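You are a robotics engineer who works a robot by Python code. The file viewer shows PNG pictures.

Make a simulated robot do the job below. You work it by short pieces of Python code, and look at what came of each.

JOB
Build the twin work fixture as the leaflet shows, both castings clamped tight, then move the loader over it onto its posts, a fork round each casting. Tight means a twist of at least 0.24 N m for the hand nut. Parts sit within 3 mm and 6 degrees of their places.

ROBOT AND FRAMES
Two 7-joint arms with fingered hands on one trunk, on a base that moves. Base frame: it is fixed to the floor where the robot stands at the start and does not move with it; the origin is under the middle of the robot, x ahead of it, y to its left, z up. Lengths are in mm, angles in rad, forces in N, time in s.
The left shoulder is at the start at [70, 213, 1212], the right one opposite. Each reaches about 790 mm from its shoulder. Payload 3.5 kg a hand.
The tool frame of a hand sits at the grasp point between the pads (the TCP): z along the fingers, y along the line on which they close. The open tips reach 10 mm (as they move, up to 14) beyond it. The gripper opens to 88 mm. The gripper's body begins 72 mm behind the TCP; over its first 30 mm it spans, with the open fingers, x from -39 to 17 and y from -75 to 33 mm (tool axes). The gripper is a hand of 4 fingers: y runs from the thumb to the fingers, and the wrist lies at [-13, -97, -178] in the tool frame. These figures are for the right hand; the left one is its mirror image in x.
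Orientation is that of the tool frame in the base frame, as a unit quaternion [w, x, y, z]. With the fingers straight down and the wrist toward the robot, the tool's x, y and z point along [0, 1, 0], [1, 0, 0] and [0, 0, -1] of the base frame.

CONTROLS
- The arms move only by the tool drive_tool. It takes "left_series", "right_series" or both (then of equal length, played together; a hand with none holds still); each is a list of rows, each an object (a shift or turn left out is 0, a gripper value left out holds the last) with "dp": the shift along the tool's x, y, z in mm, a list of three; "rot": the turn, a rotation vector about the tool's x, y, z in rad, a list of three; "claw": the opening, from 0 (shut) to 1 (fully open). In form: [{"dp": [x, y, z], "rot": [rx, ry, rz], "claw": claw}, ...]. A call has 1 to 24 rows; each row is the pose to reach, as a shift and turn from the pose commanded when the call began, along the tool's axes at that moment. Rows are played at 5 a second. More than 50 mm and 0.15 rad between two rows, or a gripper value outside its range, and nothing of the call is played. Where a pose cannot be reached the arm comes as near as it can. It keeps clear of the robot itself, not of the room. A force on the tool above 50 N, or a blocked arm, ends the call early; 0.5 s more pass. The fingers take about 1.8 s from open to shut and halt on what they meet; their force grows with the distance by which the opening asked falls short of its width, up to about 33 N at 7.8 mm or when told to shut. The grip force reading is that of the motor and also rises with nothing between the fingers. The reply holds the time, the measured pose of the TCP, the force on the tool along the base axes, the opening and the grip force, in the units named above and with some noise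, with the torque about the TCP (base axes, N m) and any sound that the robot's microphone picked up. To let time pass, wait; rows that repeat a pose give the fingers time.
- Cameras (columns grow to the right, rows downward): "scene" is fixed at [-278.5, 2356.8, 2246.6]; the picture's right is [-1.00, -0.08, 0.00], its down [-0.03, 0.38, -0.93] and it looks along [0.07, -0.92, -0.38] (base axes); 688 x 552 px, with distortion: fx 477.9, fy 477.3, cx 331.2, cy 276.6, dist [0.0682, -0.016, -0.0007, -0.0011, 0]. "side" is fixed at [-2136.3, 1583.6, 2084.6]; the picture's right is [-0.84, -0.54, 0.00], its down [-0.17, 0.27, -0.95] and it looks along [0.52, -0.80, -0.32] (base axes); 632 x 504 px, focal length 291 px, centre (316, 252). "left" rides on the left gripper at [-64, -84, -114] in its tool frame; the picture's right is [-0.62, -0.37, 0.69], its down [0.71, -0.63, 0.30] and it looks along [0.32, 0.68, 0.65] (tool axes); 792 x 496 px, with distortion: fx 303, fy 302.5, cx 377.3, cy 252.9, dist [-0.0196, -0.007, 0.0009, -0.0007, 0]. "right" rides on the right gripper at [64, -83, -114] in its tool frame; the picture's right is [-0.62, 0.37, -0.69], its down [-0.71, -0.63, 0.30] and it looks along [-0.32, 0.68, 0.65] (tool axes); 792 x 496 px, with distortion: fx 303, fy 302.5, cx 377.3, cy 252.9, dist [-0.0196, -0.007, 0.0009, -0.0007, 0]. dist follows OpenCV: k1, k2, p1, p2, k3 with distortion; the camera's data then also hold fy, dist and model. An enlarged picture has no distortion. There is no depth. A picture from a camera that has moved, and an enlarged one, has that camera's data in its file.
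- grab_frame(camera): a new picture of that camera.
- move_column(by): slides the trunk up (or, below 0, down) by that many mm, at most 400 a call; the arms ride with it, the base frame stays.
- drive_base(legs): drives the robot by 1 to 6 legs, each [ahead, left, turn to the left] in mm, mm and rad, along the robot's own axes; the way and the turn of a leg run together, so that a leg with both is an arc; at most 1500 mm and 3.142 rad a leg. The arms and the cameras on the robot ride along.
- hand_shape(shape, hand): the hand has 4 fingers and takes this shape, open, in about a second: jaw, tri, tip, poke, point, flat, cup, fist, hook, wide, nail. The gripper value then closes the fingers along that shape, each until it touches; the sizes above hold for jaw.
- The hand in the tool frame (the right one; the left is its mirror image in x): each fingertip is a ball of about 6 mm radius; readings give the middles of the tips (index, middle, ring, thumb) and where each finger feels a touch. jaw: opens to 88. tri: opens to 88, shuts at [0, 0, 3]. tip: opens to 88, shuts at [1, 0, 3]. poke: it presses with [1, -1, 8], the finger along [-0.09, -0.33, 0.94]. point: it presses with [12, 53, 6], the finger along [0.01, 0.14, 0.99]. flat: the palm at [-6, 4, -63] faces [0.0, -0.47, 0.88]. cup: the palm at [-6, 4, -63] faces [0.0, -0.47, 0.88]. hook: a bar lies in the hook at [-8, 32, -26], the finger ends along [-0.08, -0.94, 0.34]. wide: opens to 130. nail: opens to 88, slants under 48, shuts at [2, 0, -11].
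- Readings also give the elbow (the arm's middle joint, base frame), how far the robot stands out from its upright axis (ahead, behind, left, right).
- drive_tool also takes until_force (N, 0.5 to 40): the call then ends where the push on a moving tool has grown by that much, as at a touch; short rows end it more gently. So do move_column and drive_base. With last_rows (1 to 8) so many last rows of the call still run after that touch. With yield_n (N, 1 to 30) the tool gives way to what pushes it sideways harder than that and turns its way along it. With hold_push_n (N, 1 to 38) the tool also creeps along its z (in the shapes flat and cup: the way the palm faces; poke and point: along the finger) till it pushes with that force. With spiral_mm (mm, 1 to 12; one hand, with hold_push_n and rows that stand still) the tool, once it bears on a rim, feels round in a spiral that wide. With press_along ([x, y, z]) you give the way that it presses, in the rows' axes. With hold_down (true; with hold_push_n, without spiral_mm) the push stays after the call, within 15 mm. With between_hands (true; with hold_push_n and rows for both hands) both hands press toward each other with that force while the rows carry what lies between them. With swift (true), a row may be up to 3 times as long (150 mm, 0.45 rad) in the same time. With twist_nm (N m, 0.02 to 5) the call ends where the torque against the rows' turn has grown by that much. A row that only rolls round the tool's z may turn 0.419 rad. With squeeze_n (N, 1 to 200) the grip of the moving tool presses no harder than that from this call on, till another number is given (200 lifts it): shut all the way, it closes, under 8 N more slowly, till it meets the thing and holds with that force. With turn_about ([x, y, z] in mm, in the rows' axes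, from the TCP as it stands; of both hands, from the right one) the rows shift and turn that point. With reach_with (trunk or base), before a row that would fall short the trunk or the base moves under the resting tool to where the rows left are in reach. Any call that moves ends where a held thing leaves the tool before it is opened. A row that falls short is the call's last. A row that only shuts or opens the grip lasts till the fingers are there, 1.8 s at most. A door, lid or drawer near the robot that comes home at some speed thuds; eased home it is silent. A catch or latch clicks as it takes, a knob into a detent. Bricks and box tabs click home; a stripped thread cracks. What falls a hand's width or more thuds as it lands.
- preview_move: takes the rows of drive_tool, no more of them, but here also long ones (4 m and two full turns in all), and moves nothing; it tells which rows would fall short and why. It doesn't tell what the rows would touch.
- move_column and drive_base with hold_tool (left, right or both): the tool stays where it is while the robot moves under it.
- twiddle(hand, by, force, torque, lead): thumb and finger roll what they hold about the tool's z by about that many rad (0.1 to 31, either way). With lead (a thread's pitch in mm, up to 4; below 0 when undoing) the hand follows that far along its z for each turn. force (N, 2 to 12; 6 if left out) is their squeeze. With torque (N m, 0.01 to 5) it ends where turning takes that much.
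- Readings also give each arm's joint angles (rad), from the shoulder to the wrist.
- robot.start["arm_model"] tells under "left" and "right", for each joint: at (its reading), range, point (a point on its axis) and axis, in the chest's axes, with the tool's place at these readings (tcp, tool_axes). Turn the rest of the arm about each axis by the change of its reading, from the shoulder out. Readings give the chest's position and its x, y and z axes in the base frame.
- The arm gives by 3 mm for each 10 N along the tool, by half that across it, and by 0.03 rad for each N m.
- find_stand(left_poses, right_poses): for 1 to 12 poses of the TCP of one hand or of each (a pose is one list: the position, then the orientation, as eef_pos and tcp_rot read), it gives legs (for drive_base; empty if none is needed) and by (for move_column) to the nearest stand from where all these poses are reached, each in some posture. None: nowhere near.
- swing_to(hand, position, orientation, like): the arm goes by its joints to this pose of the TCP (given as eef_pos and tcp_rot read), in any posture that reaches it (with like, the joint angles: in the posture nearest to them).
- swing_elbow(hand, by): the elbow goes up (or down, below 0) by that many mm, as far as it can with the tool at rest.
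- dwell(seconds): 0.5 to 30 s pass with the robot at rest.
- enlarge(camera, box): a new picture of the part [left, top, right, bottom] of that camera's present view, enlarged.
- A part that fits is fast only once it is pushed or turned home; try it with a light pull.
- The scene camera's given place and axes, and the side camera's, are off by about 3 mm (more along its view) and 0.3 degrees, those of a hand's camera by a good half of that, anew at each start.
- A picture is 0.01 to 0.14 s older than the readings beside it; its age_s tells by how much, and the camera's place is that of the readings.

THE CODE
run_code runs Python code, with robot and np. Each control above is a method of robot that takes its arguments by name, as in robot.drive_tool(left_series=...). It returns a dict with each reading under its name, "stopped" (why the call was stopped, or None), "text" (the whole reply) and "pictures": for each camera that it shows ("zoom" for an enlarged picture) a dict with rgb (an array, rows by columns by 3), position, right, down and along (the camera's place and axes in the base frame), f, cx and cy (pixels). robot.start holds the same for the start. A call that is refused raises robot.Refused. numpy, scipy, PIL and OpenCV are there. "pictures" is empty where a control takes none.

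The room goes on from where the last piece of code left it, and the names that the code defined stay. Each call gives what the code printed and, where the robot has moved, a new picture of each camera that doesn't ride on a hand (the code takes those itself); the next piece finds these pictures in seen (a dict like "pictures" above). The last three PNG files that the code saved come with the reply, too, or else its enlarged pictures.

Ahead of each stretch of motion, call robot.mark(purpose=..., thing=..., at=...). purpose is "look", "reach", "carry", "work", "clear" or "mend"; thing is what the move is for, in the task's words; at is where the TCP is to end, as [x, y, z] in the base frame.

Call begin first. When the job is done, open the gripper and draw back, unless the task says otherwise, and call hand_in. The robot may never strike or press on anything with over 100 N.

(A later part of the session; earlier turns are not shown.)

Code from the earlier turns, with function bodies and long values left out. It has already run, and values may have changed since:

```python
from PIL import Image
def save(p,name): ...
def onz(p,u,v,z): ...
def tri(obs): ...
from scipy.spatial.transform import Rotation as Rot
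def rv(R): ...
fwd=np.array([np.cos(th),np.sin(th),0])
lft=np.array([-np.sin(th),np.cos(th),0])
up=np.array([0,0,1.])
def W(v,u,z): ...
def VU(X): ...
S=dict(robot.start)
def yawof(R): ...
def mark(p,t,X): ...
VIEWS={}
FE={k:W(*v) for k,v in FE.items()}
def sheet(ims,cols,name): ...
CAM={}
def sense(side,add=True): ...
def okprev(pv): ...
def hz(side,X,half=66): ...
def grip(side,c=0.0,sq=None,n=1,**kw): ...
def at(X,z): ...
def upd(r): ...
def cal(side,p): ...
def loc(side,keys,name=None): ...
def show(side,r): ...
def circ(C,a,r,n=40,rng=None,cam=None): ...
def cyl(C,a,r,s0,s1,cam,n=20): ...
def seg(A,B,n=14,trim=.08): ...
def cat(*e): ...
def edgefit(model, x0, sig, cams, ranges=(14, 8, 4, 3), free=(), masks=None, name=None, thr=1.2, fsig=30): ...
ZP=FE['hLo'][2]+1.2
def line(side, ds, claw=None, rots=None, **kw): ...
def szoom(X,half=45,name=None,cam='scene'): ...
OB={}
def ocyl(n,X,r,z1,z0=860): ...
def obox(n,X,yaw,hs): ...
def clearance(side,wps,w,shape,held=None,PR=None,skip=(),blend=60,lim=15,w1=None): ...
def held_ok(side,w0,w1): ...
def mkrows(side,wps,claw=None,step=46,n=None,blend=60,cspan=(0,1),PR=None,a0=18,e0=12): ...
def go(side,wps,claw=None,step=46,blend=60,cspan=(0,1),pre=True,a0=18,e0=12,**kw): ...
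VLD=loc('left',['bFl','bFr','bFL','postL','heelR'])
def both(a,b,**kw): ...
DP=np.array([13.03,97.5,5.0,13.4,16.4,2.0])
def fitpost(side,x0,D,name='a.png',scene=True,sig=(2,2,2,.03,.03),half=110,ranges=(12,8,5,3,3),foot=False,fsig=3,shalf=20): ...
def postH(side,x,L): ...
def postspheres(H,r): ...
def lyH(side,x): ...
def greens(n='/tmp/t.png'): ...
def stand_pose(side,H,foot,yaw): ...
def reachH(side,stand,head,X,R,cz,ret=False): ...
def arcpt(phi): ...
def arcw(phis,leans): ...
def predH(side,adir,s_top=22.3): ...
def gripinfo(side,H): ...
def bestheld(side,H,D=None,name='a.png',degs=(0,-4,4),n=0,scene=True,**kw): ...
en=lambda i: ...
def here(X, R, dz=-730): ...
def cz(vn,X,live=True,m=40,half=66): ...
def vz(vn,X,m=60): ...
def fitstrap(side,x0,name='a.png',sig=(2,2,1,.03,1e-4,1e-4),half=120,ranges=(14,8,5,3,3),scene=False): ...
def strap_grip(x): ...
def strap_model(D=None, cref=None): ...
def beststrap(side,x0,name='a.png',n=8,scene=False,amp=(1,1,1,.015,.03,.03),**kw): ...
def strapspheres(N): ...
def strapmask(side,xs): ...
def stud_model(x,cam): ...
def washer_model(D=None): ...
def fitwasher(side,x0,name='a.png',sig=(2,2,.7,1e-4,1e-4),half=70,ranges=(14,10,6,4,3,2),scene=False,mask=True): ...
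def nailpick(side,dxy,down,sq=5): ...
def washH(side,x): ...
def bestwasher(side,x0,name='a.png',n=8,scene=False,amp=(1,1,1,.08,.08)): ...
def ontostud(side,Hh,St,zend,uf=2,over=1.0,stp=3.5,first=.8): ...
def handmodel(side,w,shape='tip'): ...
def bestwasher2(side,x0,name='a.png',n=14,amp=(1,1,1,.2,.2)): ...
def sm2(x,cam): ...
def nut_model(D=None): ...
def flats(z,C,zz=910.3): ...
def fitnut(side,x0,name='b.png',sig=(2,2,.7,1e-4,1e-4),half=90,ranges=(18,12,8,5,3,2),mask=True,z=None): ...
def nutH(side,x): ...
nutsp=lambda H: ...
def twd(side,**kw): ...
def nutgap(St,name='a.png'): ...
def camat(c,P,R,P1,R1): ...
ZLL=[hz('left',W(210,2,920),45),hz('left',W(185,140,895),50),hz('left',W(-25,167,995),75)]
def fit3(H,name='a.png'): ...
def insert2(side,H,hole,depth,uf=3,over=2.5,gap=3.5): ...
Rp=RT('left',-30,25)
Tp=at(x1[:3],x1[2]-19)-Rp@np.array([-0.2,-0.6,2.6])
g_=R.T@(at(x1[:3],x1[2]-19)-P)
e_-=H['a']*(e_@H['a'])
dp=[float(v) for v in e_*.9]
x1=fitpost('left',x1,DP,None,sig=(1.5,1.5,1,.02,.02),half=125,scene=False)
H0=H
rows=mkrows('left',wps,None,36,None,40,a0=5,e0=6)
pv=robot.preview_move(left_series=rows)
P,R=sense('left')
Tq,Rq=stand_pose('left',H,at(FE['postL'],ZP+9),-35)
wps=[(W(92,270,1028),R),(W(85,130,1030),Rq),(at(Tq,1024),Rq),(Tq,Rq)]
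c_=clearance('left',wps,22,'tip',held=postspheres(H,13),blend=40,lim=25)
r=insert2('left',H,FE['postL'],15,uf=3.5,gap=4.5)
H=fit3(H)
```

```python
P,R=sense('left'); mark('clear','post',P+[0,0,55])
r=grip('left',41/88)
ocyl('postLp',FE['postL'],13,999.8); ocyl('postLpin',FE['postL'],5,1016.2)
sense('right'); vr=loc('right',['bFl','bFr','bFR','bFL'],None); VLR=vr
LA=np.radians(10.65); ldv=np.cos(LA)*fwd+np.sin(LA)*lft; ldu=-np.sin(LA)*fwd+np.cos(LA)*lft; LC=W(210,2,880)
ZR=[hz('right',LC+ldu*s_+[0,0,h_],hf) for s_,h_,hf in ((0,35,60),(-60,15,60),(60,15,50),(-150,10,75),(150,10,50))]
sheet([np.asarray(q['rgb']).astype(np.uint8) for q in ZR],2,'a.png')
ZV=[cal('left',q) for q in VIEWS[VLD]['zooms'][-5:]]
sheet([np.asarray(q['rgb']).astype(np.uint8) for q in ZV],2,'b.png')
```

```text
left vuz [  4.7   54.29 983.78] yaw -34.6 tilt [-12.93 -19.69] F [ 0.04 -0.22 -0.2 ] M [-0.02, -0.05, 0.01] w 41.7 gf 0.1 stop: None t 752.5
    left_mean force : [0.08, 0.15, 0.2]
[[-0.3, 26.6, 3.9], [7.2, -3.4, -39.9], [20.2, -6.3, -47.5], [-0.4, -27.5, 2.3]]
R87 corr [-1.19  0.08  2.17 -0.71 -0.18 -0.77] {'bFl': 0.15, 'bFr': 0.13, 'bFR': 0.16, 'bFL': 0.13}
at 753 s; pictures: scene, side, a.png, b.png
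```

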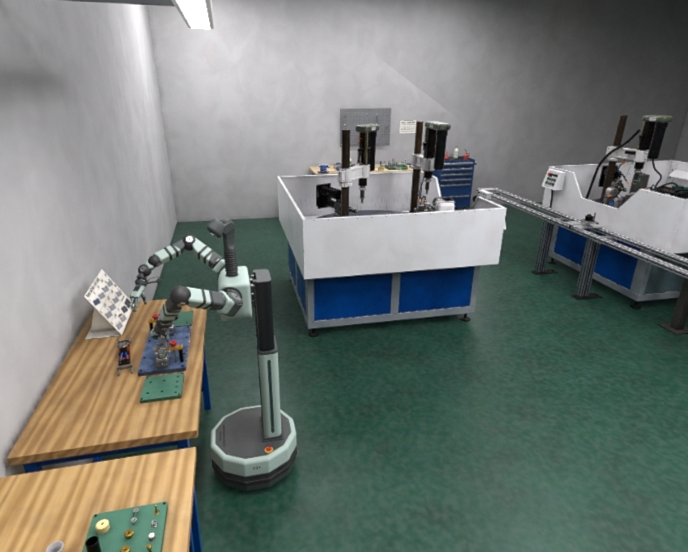

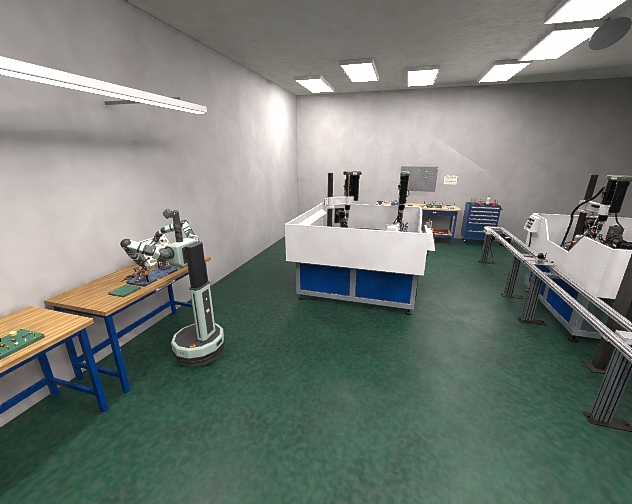

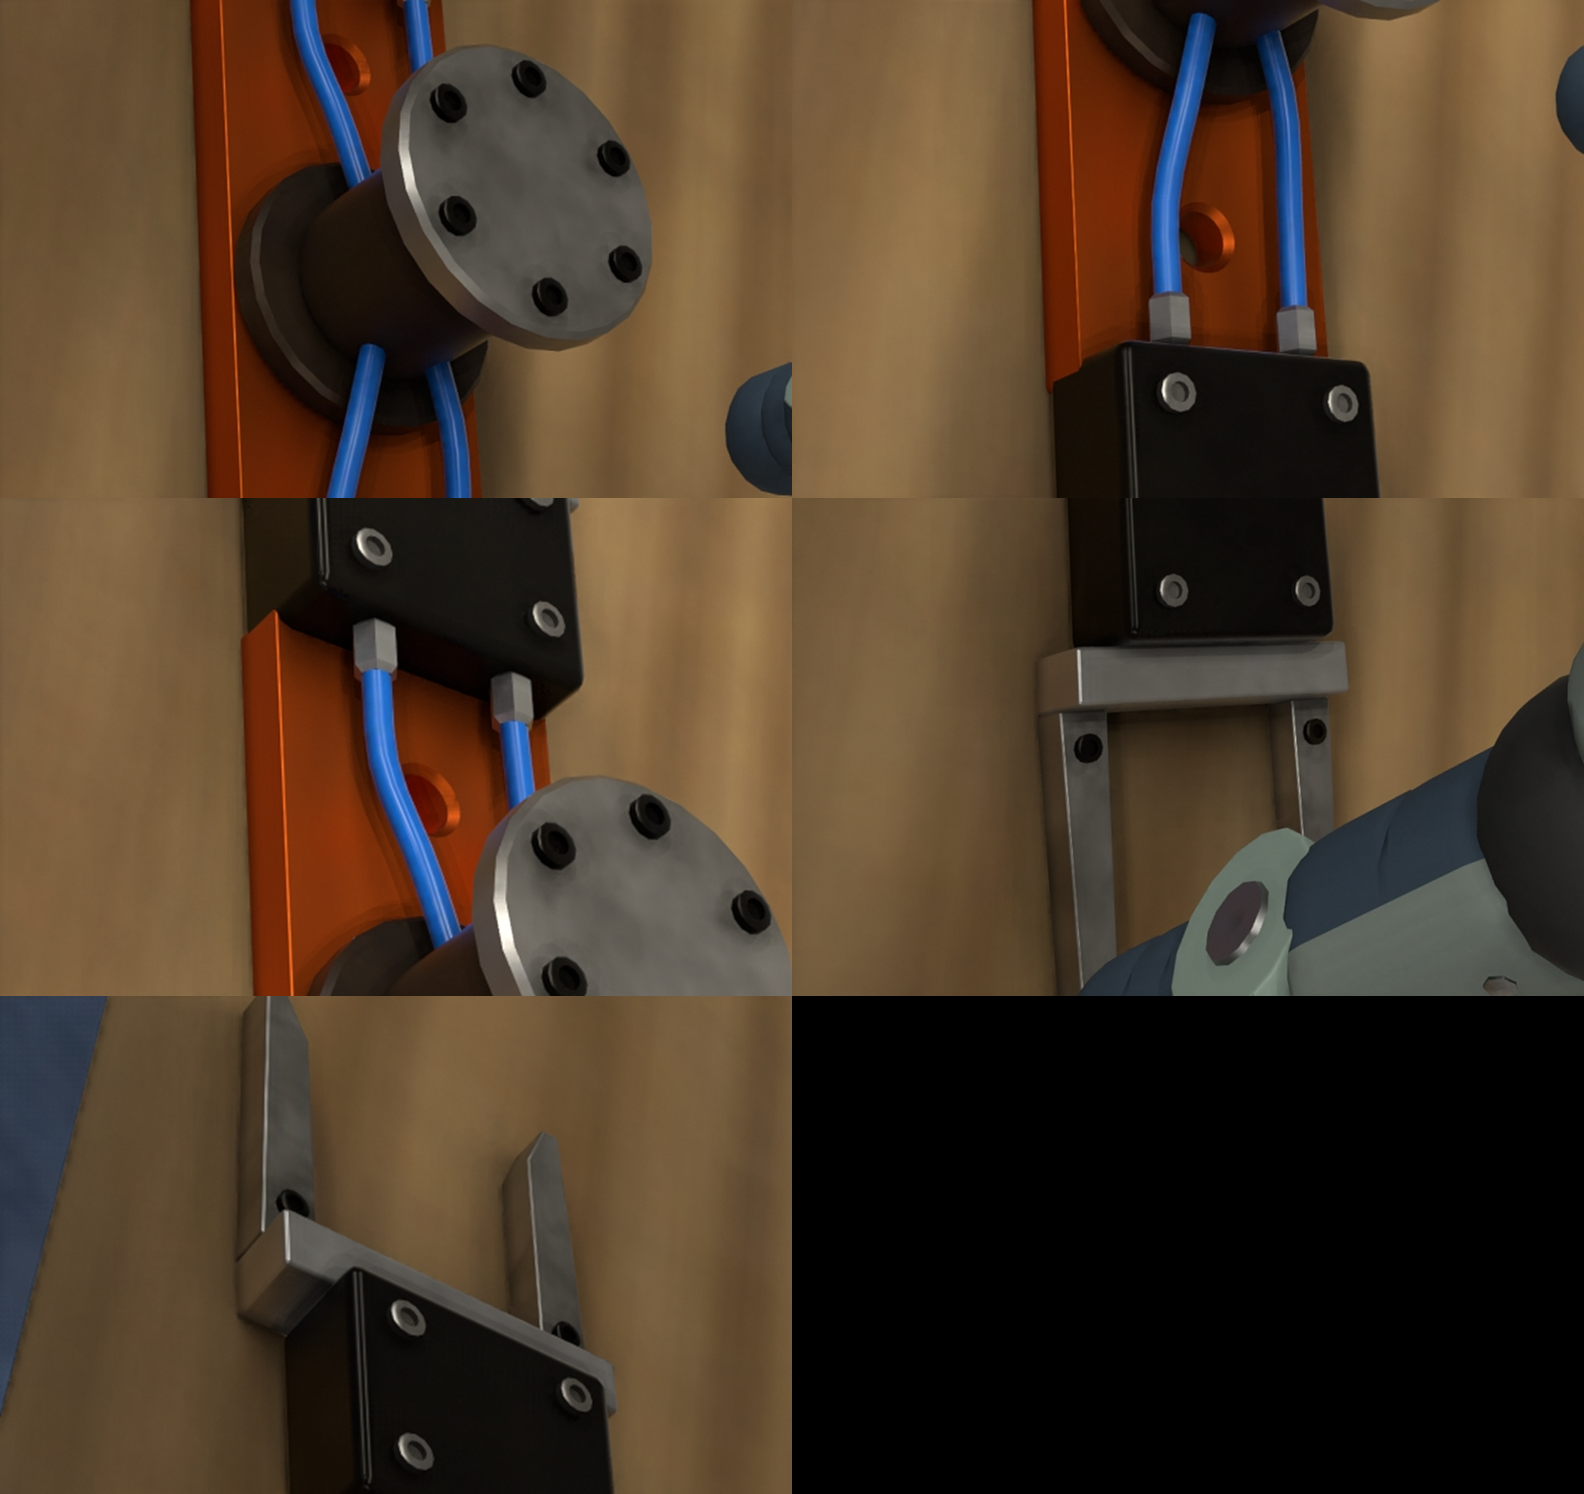

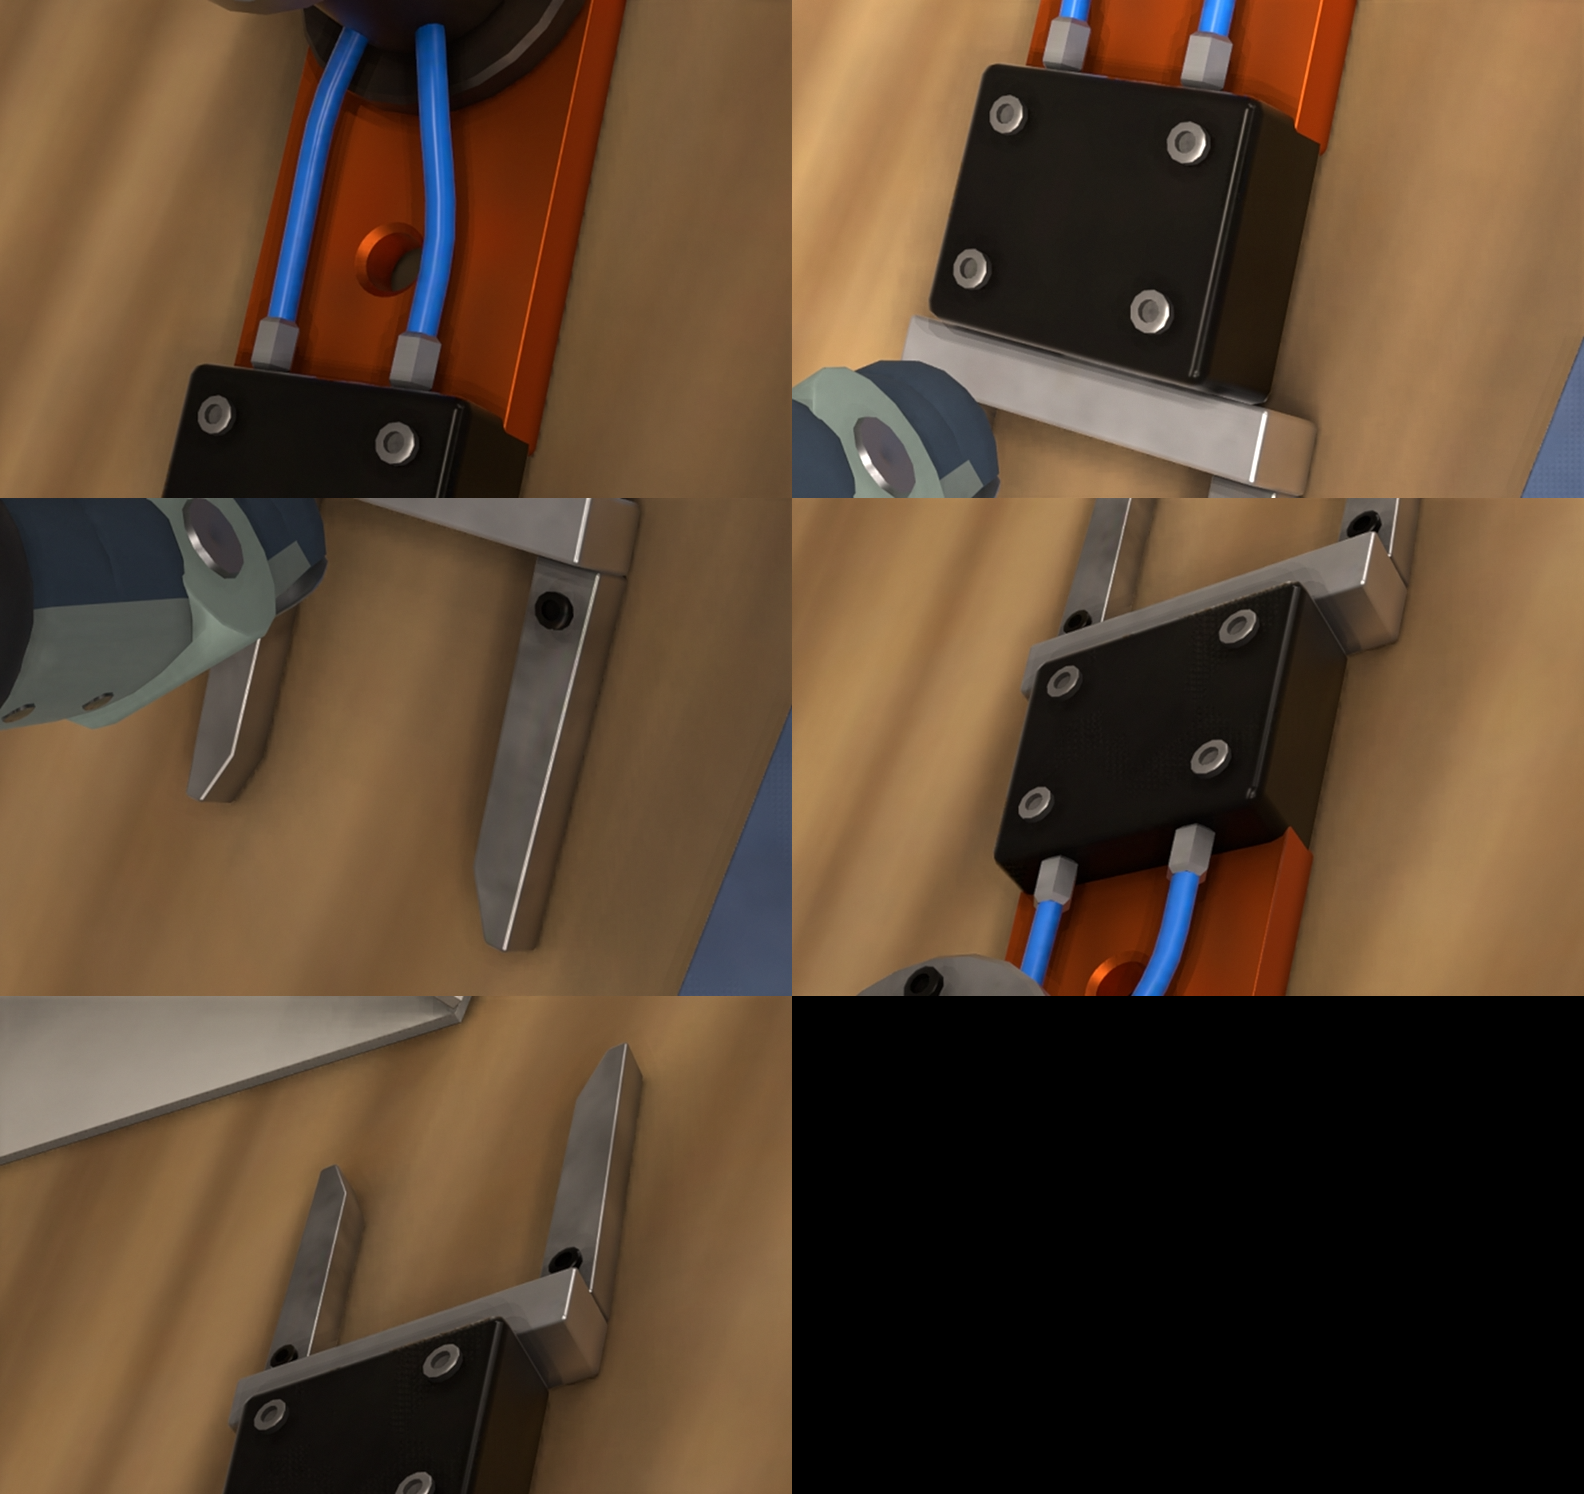

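```python
T_={}
for k,(a_,b_) in enumerate([((528,78),(230,138)),((448,103),(317,154)),((457,216),(443,104)),((549,297),(477,36)),((625,264),(385,24)),((613,158),(266,73))]):
    T_['f%d'%k]=tri([(ZR[0],*a_),(ZLL[0],*b_)])
T_['Lni']=tri([(ZR[2],373,49),(ZV[1],395,143),(ZLL[1],1330-792,17)]); T_['Lfi']=tri([(ZR[2],546,121),(ZV[1],215,115),(ZLL[1],1145-792,29)])
T_['Lno']=tri([(ZR[4],407,323),(ZV[1],358,312),(ZLL[1],1286-792,114)]); T_['Lfo']=tri([(ZR[4],574,399),(ZV[1],179,269),(ZLL[1],1099-792,122)])
T_['Rni']=tri([(ZR[1],385,393),(ZV[3],418,260)]); T_['Rfi']=tri([(ZR[1],550,403),(ZV[3],243,304)]); T_['Rno']=tri([(ZR[3],380,92),(ZV[3],445,129)]); T_['Rfo']=tri([(ZR[3],515,92),(ZV[3],271,183)])
Lm=np.mean([T_[k][0] for k in T_ if k[0]=='L'],0); Rm=np.mean([T_[k][0] for k in T_ if k[0]=='R'],0); Fm=np.mean([T_[k][0] for k in T_ if k[0]=='f'],0)
LC=at((Lm+Rm)/2,880); ldu=at(Lm-Rm,0); ldu/=np.linalg.norm(ldu); ldv=np.cross(ldu,up); print(VU(LC),VU(Fm),np.degrees(np.arctan2(-ldu@fwd,ldu@lft)))
LL=lambda X:np.array([(X-LC)@ldv,(X-LC)@ldu,X[2]-880])
for k,(X,e) in T_.items(): print(k,LL(X),e)
print('hole R',LL(np.ravel(onz(ZR[1],1205-792,237,890))),'hole L',LL(np.ravel(onz(ZV[0],392,259,890))))
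```

```text
[215.12   1.95 880.  ] [214.66   1.97 951.02] 10.202091212401239
f0 [ 8.34 24.37 72.53] [7.4, 7.4]
f1 [-4.68 18.61 64.82] [7.46, 7.46]
f2 [-13.27  -6.14  62.9 ] [0.47, 0.47]
f3 [ -9.45 -24.08  70.08] [7.72, 7.72]
f4 [  3.75 -17.83  77.42] [6.81, 6.81]
f5 [12.62  5.66 78.36] [0.39, 0.39]
Lni [-17.96  89.9   27.53] [0.02, 0.12, 0.13]
Lfi [17.94 89.98 27.4 ] [0.16, 0.02, 0.16]
Lno [-17.87 117.87  27.45] [0.04, 0.11, 0.13]
Lfo [ 17.88 117.92  27.44] [0.05, 0.01, 0.04]
Rni [-17.85 -90.05  27.1 ] [0.02, 0.02]
Rfi [ 17.83 -89.94  27.68] [0.0, 0.0]
Rno [ -17.92 -117.87   27.43] [0.11, 0.11]
Rfo [  17.94 -117.8    27.75] [0.05, 0.05]
hole R [  1.94 -54.15  10.  ] hole L [ 0.84 54.3  10.  ]
at 753 s; pictures: none, as the robot has not moved
```

```python
A_=[(528,78),(448,103),(457,216),(549,297),(625,264),(613,158)]; B_=[(230,138),(317,154),(443,104),(477,36),(385,24),(266,73)]
best=min(range(6),key=lambda s_:sum(tri([(ZR[0],*A_[k]),(ZLL[0],*B_[(k+s_)%6])])[1][0] for k in range(6)))
FB=[]
for k in range(6):
    X,e=tri([(ZR[0],*A_[k]),(ZLL[0],*B_[(k+best)%6])]); FB.append(LL(X)); print(LL(X),e)
print(np.mean(FB,0))
# model: x = centre of the underside (3), turns (3) + sizes
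names=['hp','wp','hb','wb','ub0','ub1','hx','wx','ux1','hf','wf0','wf1','uf1','rf','zf','tf','rn','rb','zb','uh','rh']
D0L=np.array([10,25,26,24,82,126,20,35,138,11,25.5,33.5,195,29,np.mean(FB,0)[2]-2,7,19,25,16,55,6.5])
def Lframe(x):
    M=Rot.from_rotvec(x[3:6]).as_matrix()@np.stack([ldv,ldu,up],1); return x[:3],M
def loader_model(D=None,part='all'):
    def m(x,cam):
        O,M=Lframe(x); d=dict(zip(names,x[6:] if D is None else D)); X=lambda a,b,c:O+M@np.array([a,b,c],float); cl=M.T@(cam-O); a=M[:,2]; s=1 if cl[0]>0 else -1; e=[]
        e+=[circ(X(0,0,d['zf']),a,d['rf']-1.2,40,rng=(-180,171),cam=cam),circ(X(0,0,d['zf']-d['tf']+1),a,d['rf'],20,rng=(-80,80),cam=cam),circ(X(0,0,d['zb']),a,d['rn'],12,rng=(-50,50),cam=cam),circ(X(0,0,d['hp']),a,d['rb'],16,rng=(-60,60),cam=cam),
            cyl(X(0,0,0),a,d['rn'],d['zb']+8,d['zb']+22,cam,6)]
        for t in (1,-1):
            e+=[seg(X(s*d['wp'],t*2,d['hp']),X(s*d['wp'],t*80,d['hp']),12),seg(X(s*d['wp'],t*2,0.3),X(s*d['wp'],t*80,0.3),12),seg(X(-s*d['wp'],t*35,d['hp']),X(-s*d['wp'],t*70,d['hp']),6),circ(X(0,t*d['uh'],d['hp']),a,d['rh'],16)]
            e+=[seg(X(-s*(d['wb']-.5),t*d['ub0'],d['hb']-.5),X(-s*(d['wb']-.5),t*d['ub1'],d['hb']-.5),8),seg(X(s*d['wb'],t*d['ub0'],.8),X(s*d['wb'],t*d['ub1'],.8),8)]
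            far=d['ub1'] if t*cl[1]<104 else d['ub0']; e+=[seg(X(-d['wb'],t*(far-.5*np.sign(far-104)),d['hb']-.5),X(d['wb'],t*(far-.5*np.sign(far-104)),d['hb']-.5),8)]
            e+=[seg(X(-d['wx'],t*d['ux1'],d['hx']),X(d['wx'],t*d['ux1'],d['hx']),10),seg(X(s*d['wx'],t*d['ub1'],d['hx']),X(s*d['wx'],t*d['ux1'],d['hx']),4)]
            for q in (1,-1):
                e+=[seg(X(q*d['wf0'],t*150,d['hf']),X(q*d['wf0'],t*180,d['hf']),8),seg(X(q*d['wf1'],t*150,d['hf']),X(q*d['wf1'],t*192,d['hf']),8),seg(X(q*(d['wf1']-3),t*d['uf1'],d['hf']),X(q*d['wf1'],t*d['uf1'],d['hf']),2)]
                ww=d['wf1'] if q*s>0 else d['wf0']; e+=[seg(X(q*ww,t*150,.3),X(q*ww,t*180,.3),6)]
                for uu in (90,117.9): e+=[circ(X(q*17.9,t*uu,27.5),a,3.4,8)]
        return cat(*e)
    return m
cams=ZR+ZV[:5]+ZLL[:2]
sg=np.r_[.5,.5,.5,.002,.002,.003,np.ones(len(D0L))*1.5]
xl,sd=edgefit(loader_model(),np.r_[LC,0,0,0,D0L],sg,cams,ranges=(14,10,6,4,3,2),free=tuple(range(len(cams))),fsig=2,name='a.png',thr=.7)
print(VU(xl[:3]),np.degrees(xl[3:6])); print({n:round(v,1) for n,v in zip(names,xl[6:])})
im=Image.open('a.png'); im.crop((0,0,1584,1494)).save('a.png'); im.crop((0,1494,1584,2988)).save('b.png')
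```

```text
[-0.04 21.96 71.03] [0.07, 0.07]
[-18.87  10.99  70.83] [0.01, 0.01]
[-19.01 -11.18  70.94] [0.03, 0.03]
[  0.14 -22.07  70.8 ] [0.03, 0.03]
[ 19.11 -11.13  70.95] [0.03, 0.03]
[19.1  10.97 70.91] [0.02, 0.02]
[ 0.07 -0.08 70.91]
[215.06   1.95 880.36] [-0.01  0.04  0.02]
{'hp': np.float64(10.9), 'wp': np.float64(26.9), 'hb': np.float64(25.8), 'wb': np.float64(26.9), 'ub0': np.float64(80.3), 'ub1': np.float64(126.6), 'hx': np.float64(17.3), 'wx': np.float64(34.9), 'ux1': np.float64(139.8), 'hf': np.float64(10.1), 'wf0': np.float64(25.0), 'wf1': np.float64(34.2), 'uf1': np.float64(195.9), 'rf': np.float64(30.0), 'zf': np.float64(68.6), 'tf': np.float64(5.1), 'rn': np.float64(19.0), 'rb': np.float64(26.5), 'zb': np.float64(16.1), 'uh': np.float64(54.9), 'rh': np.float64(5.4)}
at 753 s; pictures: a.png, b.png
```

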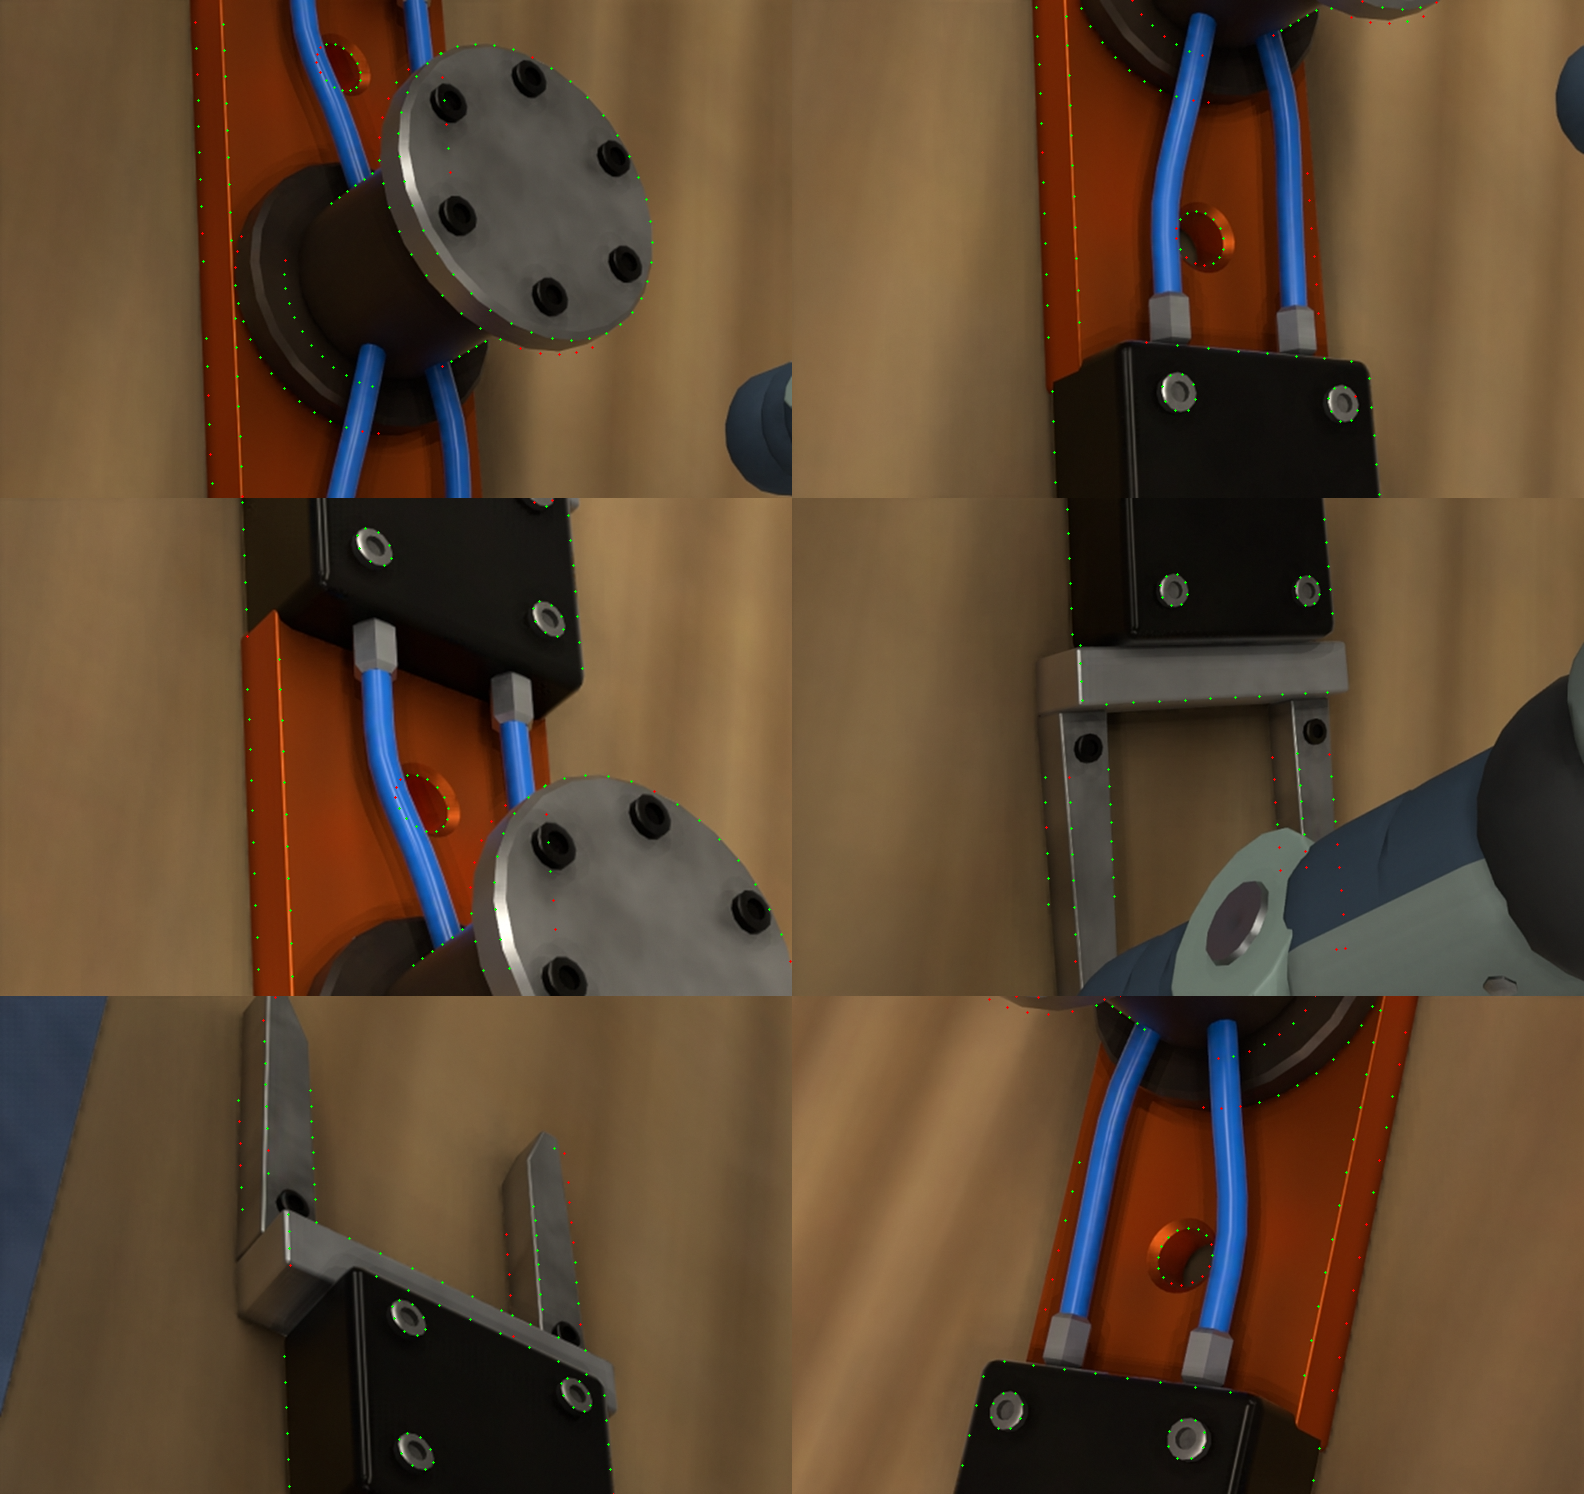

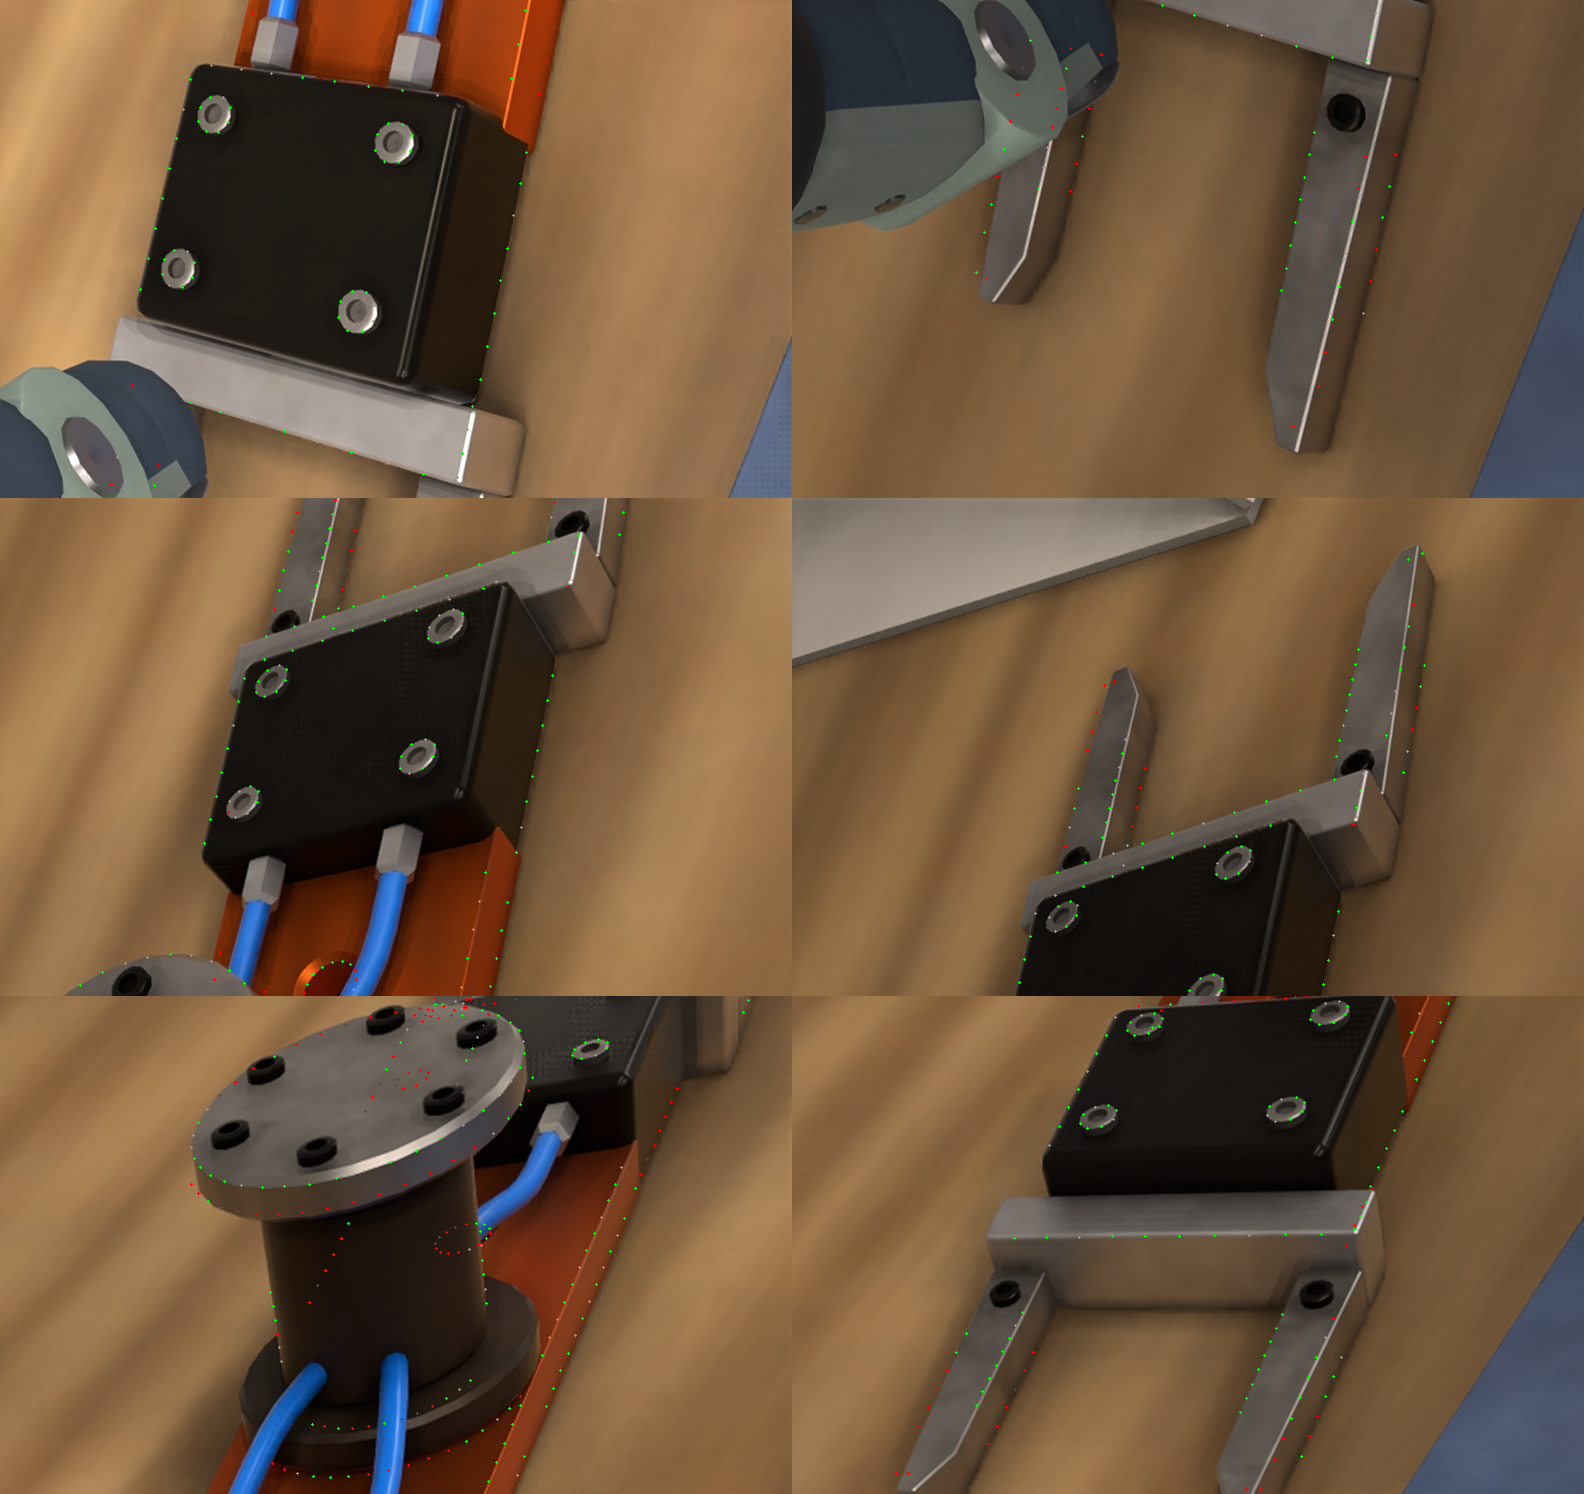

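```python
DL=xl[6:].copy(); XL0=xl[:6].copy(); O0,M0=Lframe(XL0); O0=at(O0,880.2); M0=np.stack([ldv,ldu,up],1)
pL,pR=FE['postL'],FE['postR']; tu=at(pL-pR,0); print(np.linalg.norm(tu)); tu/=np.linalg.norm(tu); tv=np.cross(tu,up); O1=at((pL+pR)/2,999.8); M1=np.stack([tv,tu,up],1)
Rloc=np.array([[0,1,0],[1,0,0],[0,0,-1.]]).T   # tool axes in the loader frame: x=+u, y=+v, z down
gB=np.array([0,-1.0,2.8])
def handpose(side,O,M,dz=0,lean=0):
    s=1 if side=='left' else -1; R=M@Rloc@Rot.from_rotvec([np.radians(lean),0,0]).as_matrix(); return O+M@np.array([0,s*104,10.5])-R@gB+[0,0,dz],R
def rowto(side,X,Rq):
    P,R=PRs[side]; return {'dp':list(map(float,R.T@(X-P))),'rot':list(map(float,R.T@rv(Rq@R.T)))}
PRs={s_:sense(s_) for s_ in ('left','right')}
ser={}
for s_ in ('left','right'):
    ser[s_+'_series']=[rowto(s_,PRs[s_][0]+[0,0,70 if s_=='left' else 0],PRs[s_][1])]+[rowto(s_,*handpose(s_,O,M,dz)) for O,M,dz in ((O0,M0,170),(O0,M0,50),(O0,M0,0),(O0,M0,155),(O1,M1,35),(O1,M1,0))]
print(robot.preview_move(**ser)['text'])
print([ (VU(handpose(s_,O0,M0)[0]),yawof(handpose(s_,O0,M0)[1])) for s_ in ('left','right')])
```

```text
109.91317813425617
every row is in reach
left fingertips at the last pose, as now bent (base frame): [[800.0, 254.0, 1009.0], [769.0, 252.0, 1053.0], [763.0, 265.0, 1060.0], [747.0, 239.0, 1011.0]]
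right fingertips at the last pose, as now bent (base frame): [[876.0, 68.0, 1010.0], [880.0, 54.0, 1010.0], [834.0, 26.0, 1059.0], [790.0, 35.0, 1011.0]]
[(array([197.62, 104.48, 893.5 ]), np.float64(10.202091212401234)), (array([ 234.47, -100.23,  893.5 ]), np.float64(10.202091212401234))]
at 753 s; pictures: scene, side
```

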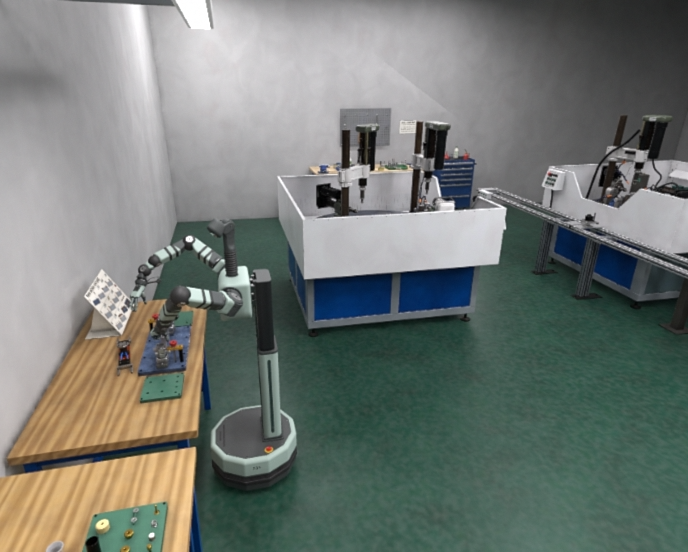

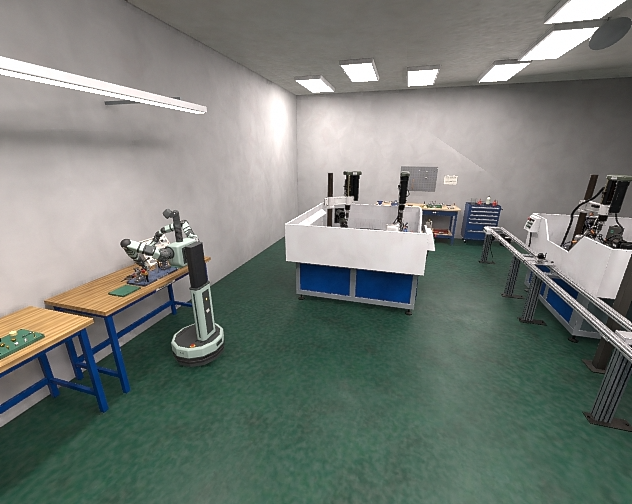

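```python
for k in ('loader','flange'): OB.pop(k,None)
def setloader(O,M):
    yw=np.degrees(np.arctan2(M[:,0]@lft,M[:,0]@fwd)); X=lambda a,b,c:O+M@np.array([a,b,c],float)
    obox('Lplate',X(0,0,6),yw,(27,81,6)); ocyl('Lflange',O,30,O[2]+71,O[2]+61); ocyl('Lneck',O,26,O[2]+61,O[2])
    for t,n in ((1,'L'),(-1,'R')):
        obox('Lblk'+n,X(0,t*104,13),yw,(26,23,13)); obox('Lbar'+n,X(0,t*133.5,9),yw,(35,6.5,9))
        for q in (1,-1): obox('Lfork%s%d'%(n,q),X(q*29.5,t*168,5),yw,(4.7,28,5))
setloader(O0,M0)
Pl,Rl=PRs['left']; Pr,Rr=PRs['right']
Tl,Ql=handpose('left',O0,M0); Tr,Qr=handpose('right',O0,M0)
wl=[(Pl+[0,0,58]+6*at(Rl[:,0],0),Rl),(W(120,100,1050),Ql),(Tl+[0,0,110],Ql),(Tl+[0,0,55],Ql)]
wr=[(Tr+[0,0,140],Qr),(Tr+[0,0,55],Qr)]
clearance('left',wl,42,'tip',blend=40,lim=25); clearance('right',wr,78,'tri',blend=60,lim=25)
for s_,T,Q in (('left',Tl,Ql),('right',Tr,Qr)):
    clearance(s_,[(T,Q)],68,'tri',PR=(T+[0,0,55],Q),lim=30,skip=('bench',))
    for ex in (20,40,60): print(s_,ex,okprev(robot.preview_move(**{s_+'_series':[rowto(s_,T+[0,0,170],Q),rowto(s_,T,Q),rowto(s_,T+ex*fwd,Q)]})),end='; ')
    print()
```

```text
clearance {'postLp': (3.7, '0%', [7, 6, -30]), 'postLpin': (8.0, '0%', [7, 6, -30])}
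clearance {}
clearance {'LblkL': (1.6, '100%', [-3, -38, -15]), 'LbarL': (10.0, '100%', [8, 40, 2]), 'Lplate': (14.9, '100%', [-7, 40, 2]), 'LforkL1': (22.7, '100%', [8, 40, 2]), 'LforkL-1': (29.8, '100%', [0, -40, 2])}
left 20 True; left 40 True; left 60 True; 
clearance {'LblkR': (1.6, '100%', [3, -38, -15]), 'LbarR': (10.0, '100%', [-8, 40, 2]), 'Lplate': (14.9, '100%', [7, 40, 2]), 'LforkR1': (22.7, '100%', [-8, 40, 2]), 'LforkR-1': (29.8, '100%', [0, -40, 2])}
right 20 True; right 40 True; right 60 True;
at 753 s; pictures: scene, side
```

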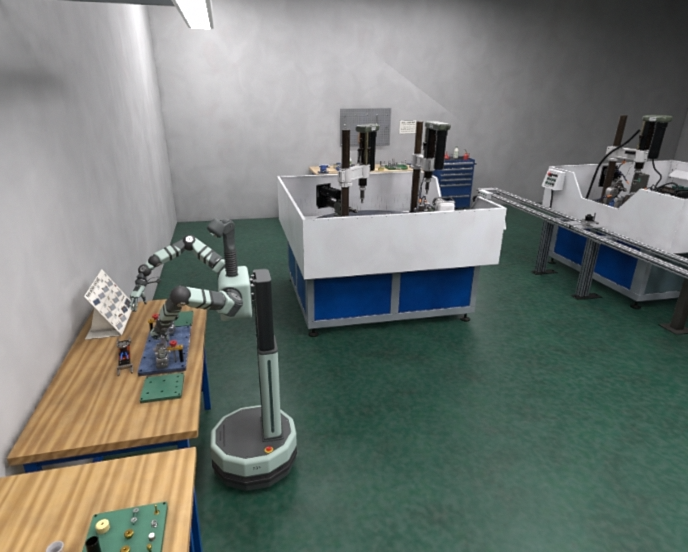

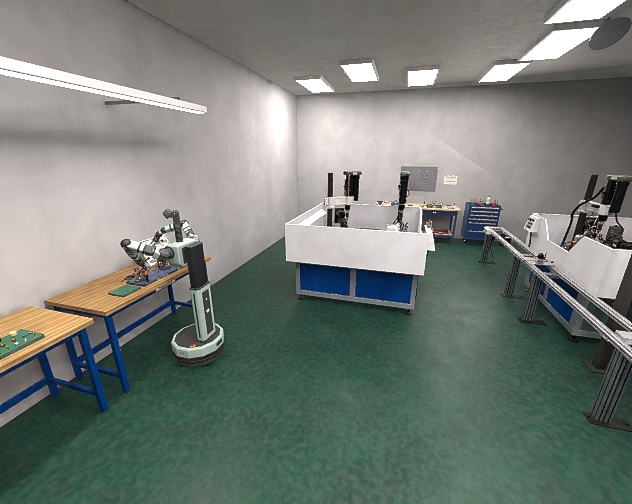

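```python
def handpose(side,O,M,dz=0):
    s=1 if side=='left' else -1; R=M@Rloc; return O+M@np.array([0,s*104,13.5])-R@gB+[0,0,dz],R
Tl,Ql=handpose('left',O0,M0); Tr,Qr=handpose('right',O0,M0)
wl=[(Pl+[0,0,58]+6*at(Rl[:,0],0),Rl,28),(W(120,100,1050),Ql),(Tl+[0,0,110],Ql),(Tl+[0,0,48],Ql)]
wr=[(Tr+[0,0,140],Qr),(Tr+[0,0,48],Qr)]
n=len(mkrows('left',wl,step=44,a0=9,blend=40)); a=mkrows('left',wl,70/88,n=n,step=44,a0=9,blend=40,cspan=(.35,1)); b=mkrows('right',wr,76/88,n=n,step=44,a0=9)
pv=robot.preview_move(left_series=a,right_series=b); print(n,pv['text'][:80]); assert okprev(pv)
mark('reach','loader',Tl)
r=both(a,b)
r=upd(robot.hand_shape(shape='tri',hand='left')); show('left',r)
sense('left'); sense('right'); sheet([np.asarray(CAM[s_]['rgb']).astype(np.uint8) for s_ in ('left','right')],2,'a.png')
z=szoom(W(150,0,1000),70); save(z,'b.png')
```

```text
14 every row is in reach
left fingertips at the last pose, as now bent (base frame)
left vuz [198.61 104.84 945.1 ] yaw 9.9 tilt [-0.07  0.07] F [-0.07 -1.24  0.2 ] M [0.0, 0.02, 0.03] w 70.5 gf 0.0 stop: None t 755.9
right vuz [ 234.13 -100.39  944.44] yaw 10.6 tilt [ 0.   -0.04] F [ 0.63  0.33 -0.3 ] M [0.0, -0.03, 0.0] w 75.8 gf 0.0 stop: None t 755.9
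left vuz [198.82 105.05 945.25] yaw 9.9 tilt [-0.1   0.05] F [-0.08 -0.6   0.  ] M [0.0, -0.01, -0.02] w 85.1 gf 0.1 stop: None t 756.8
at 757 s; pictures: scene, side, a.png, b.png
```

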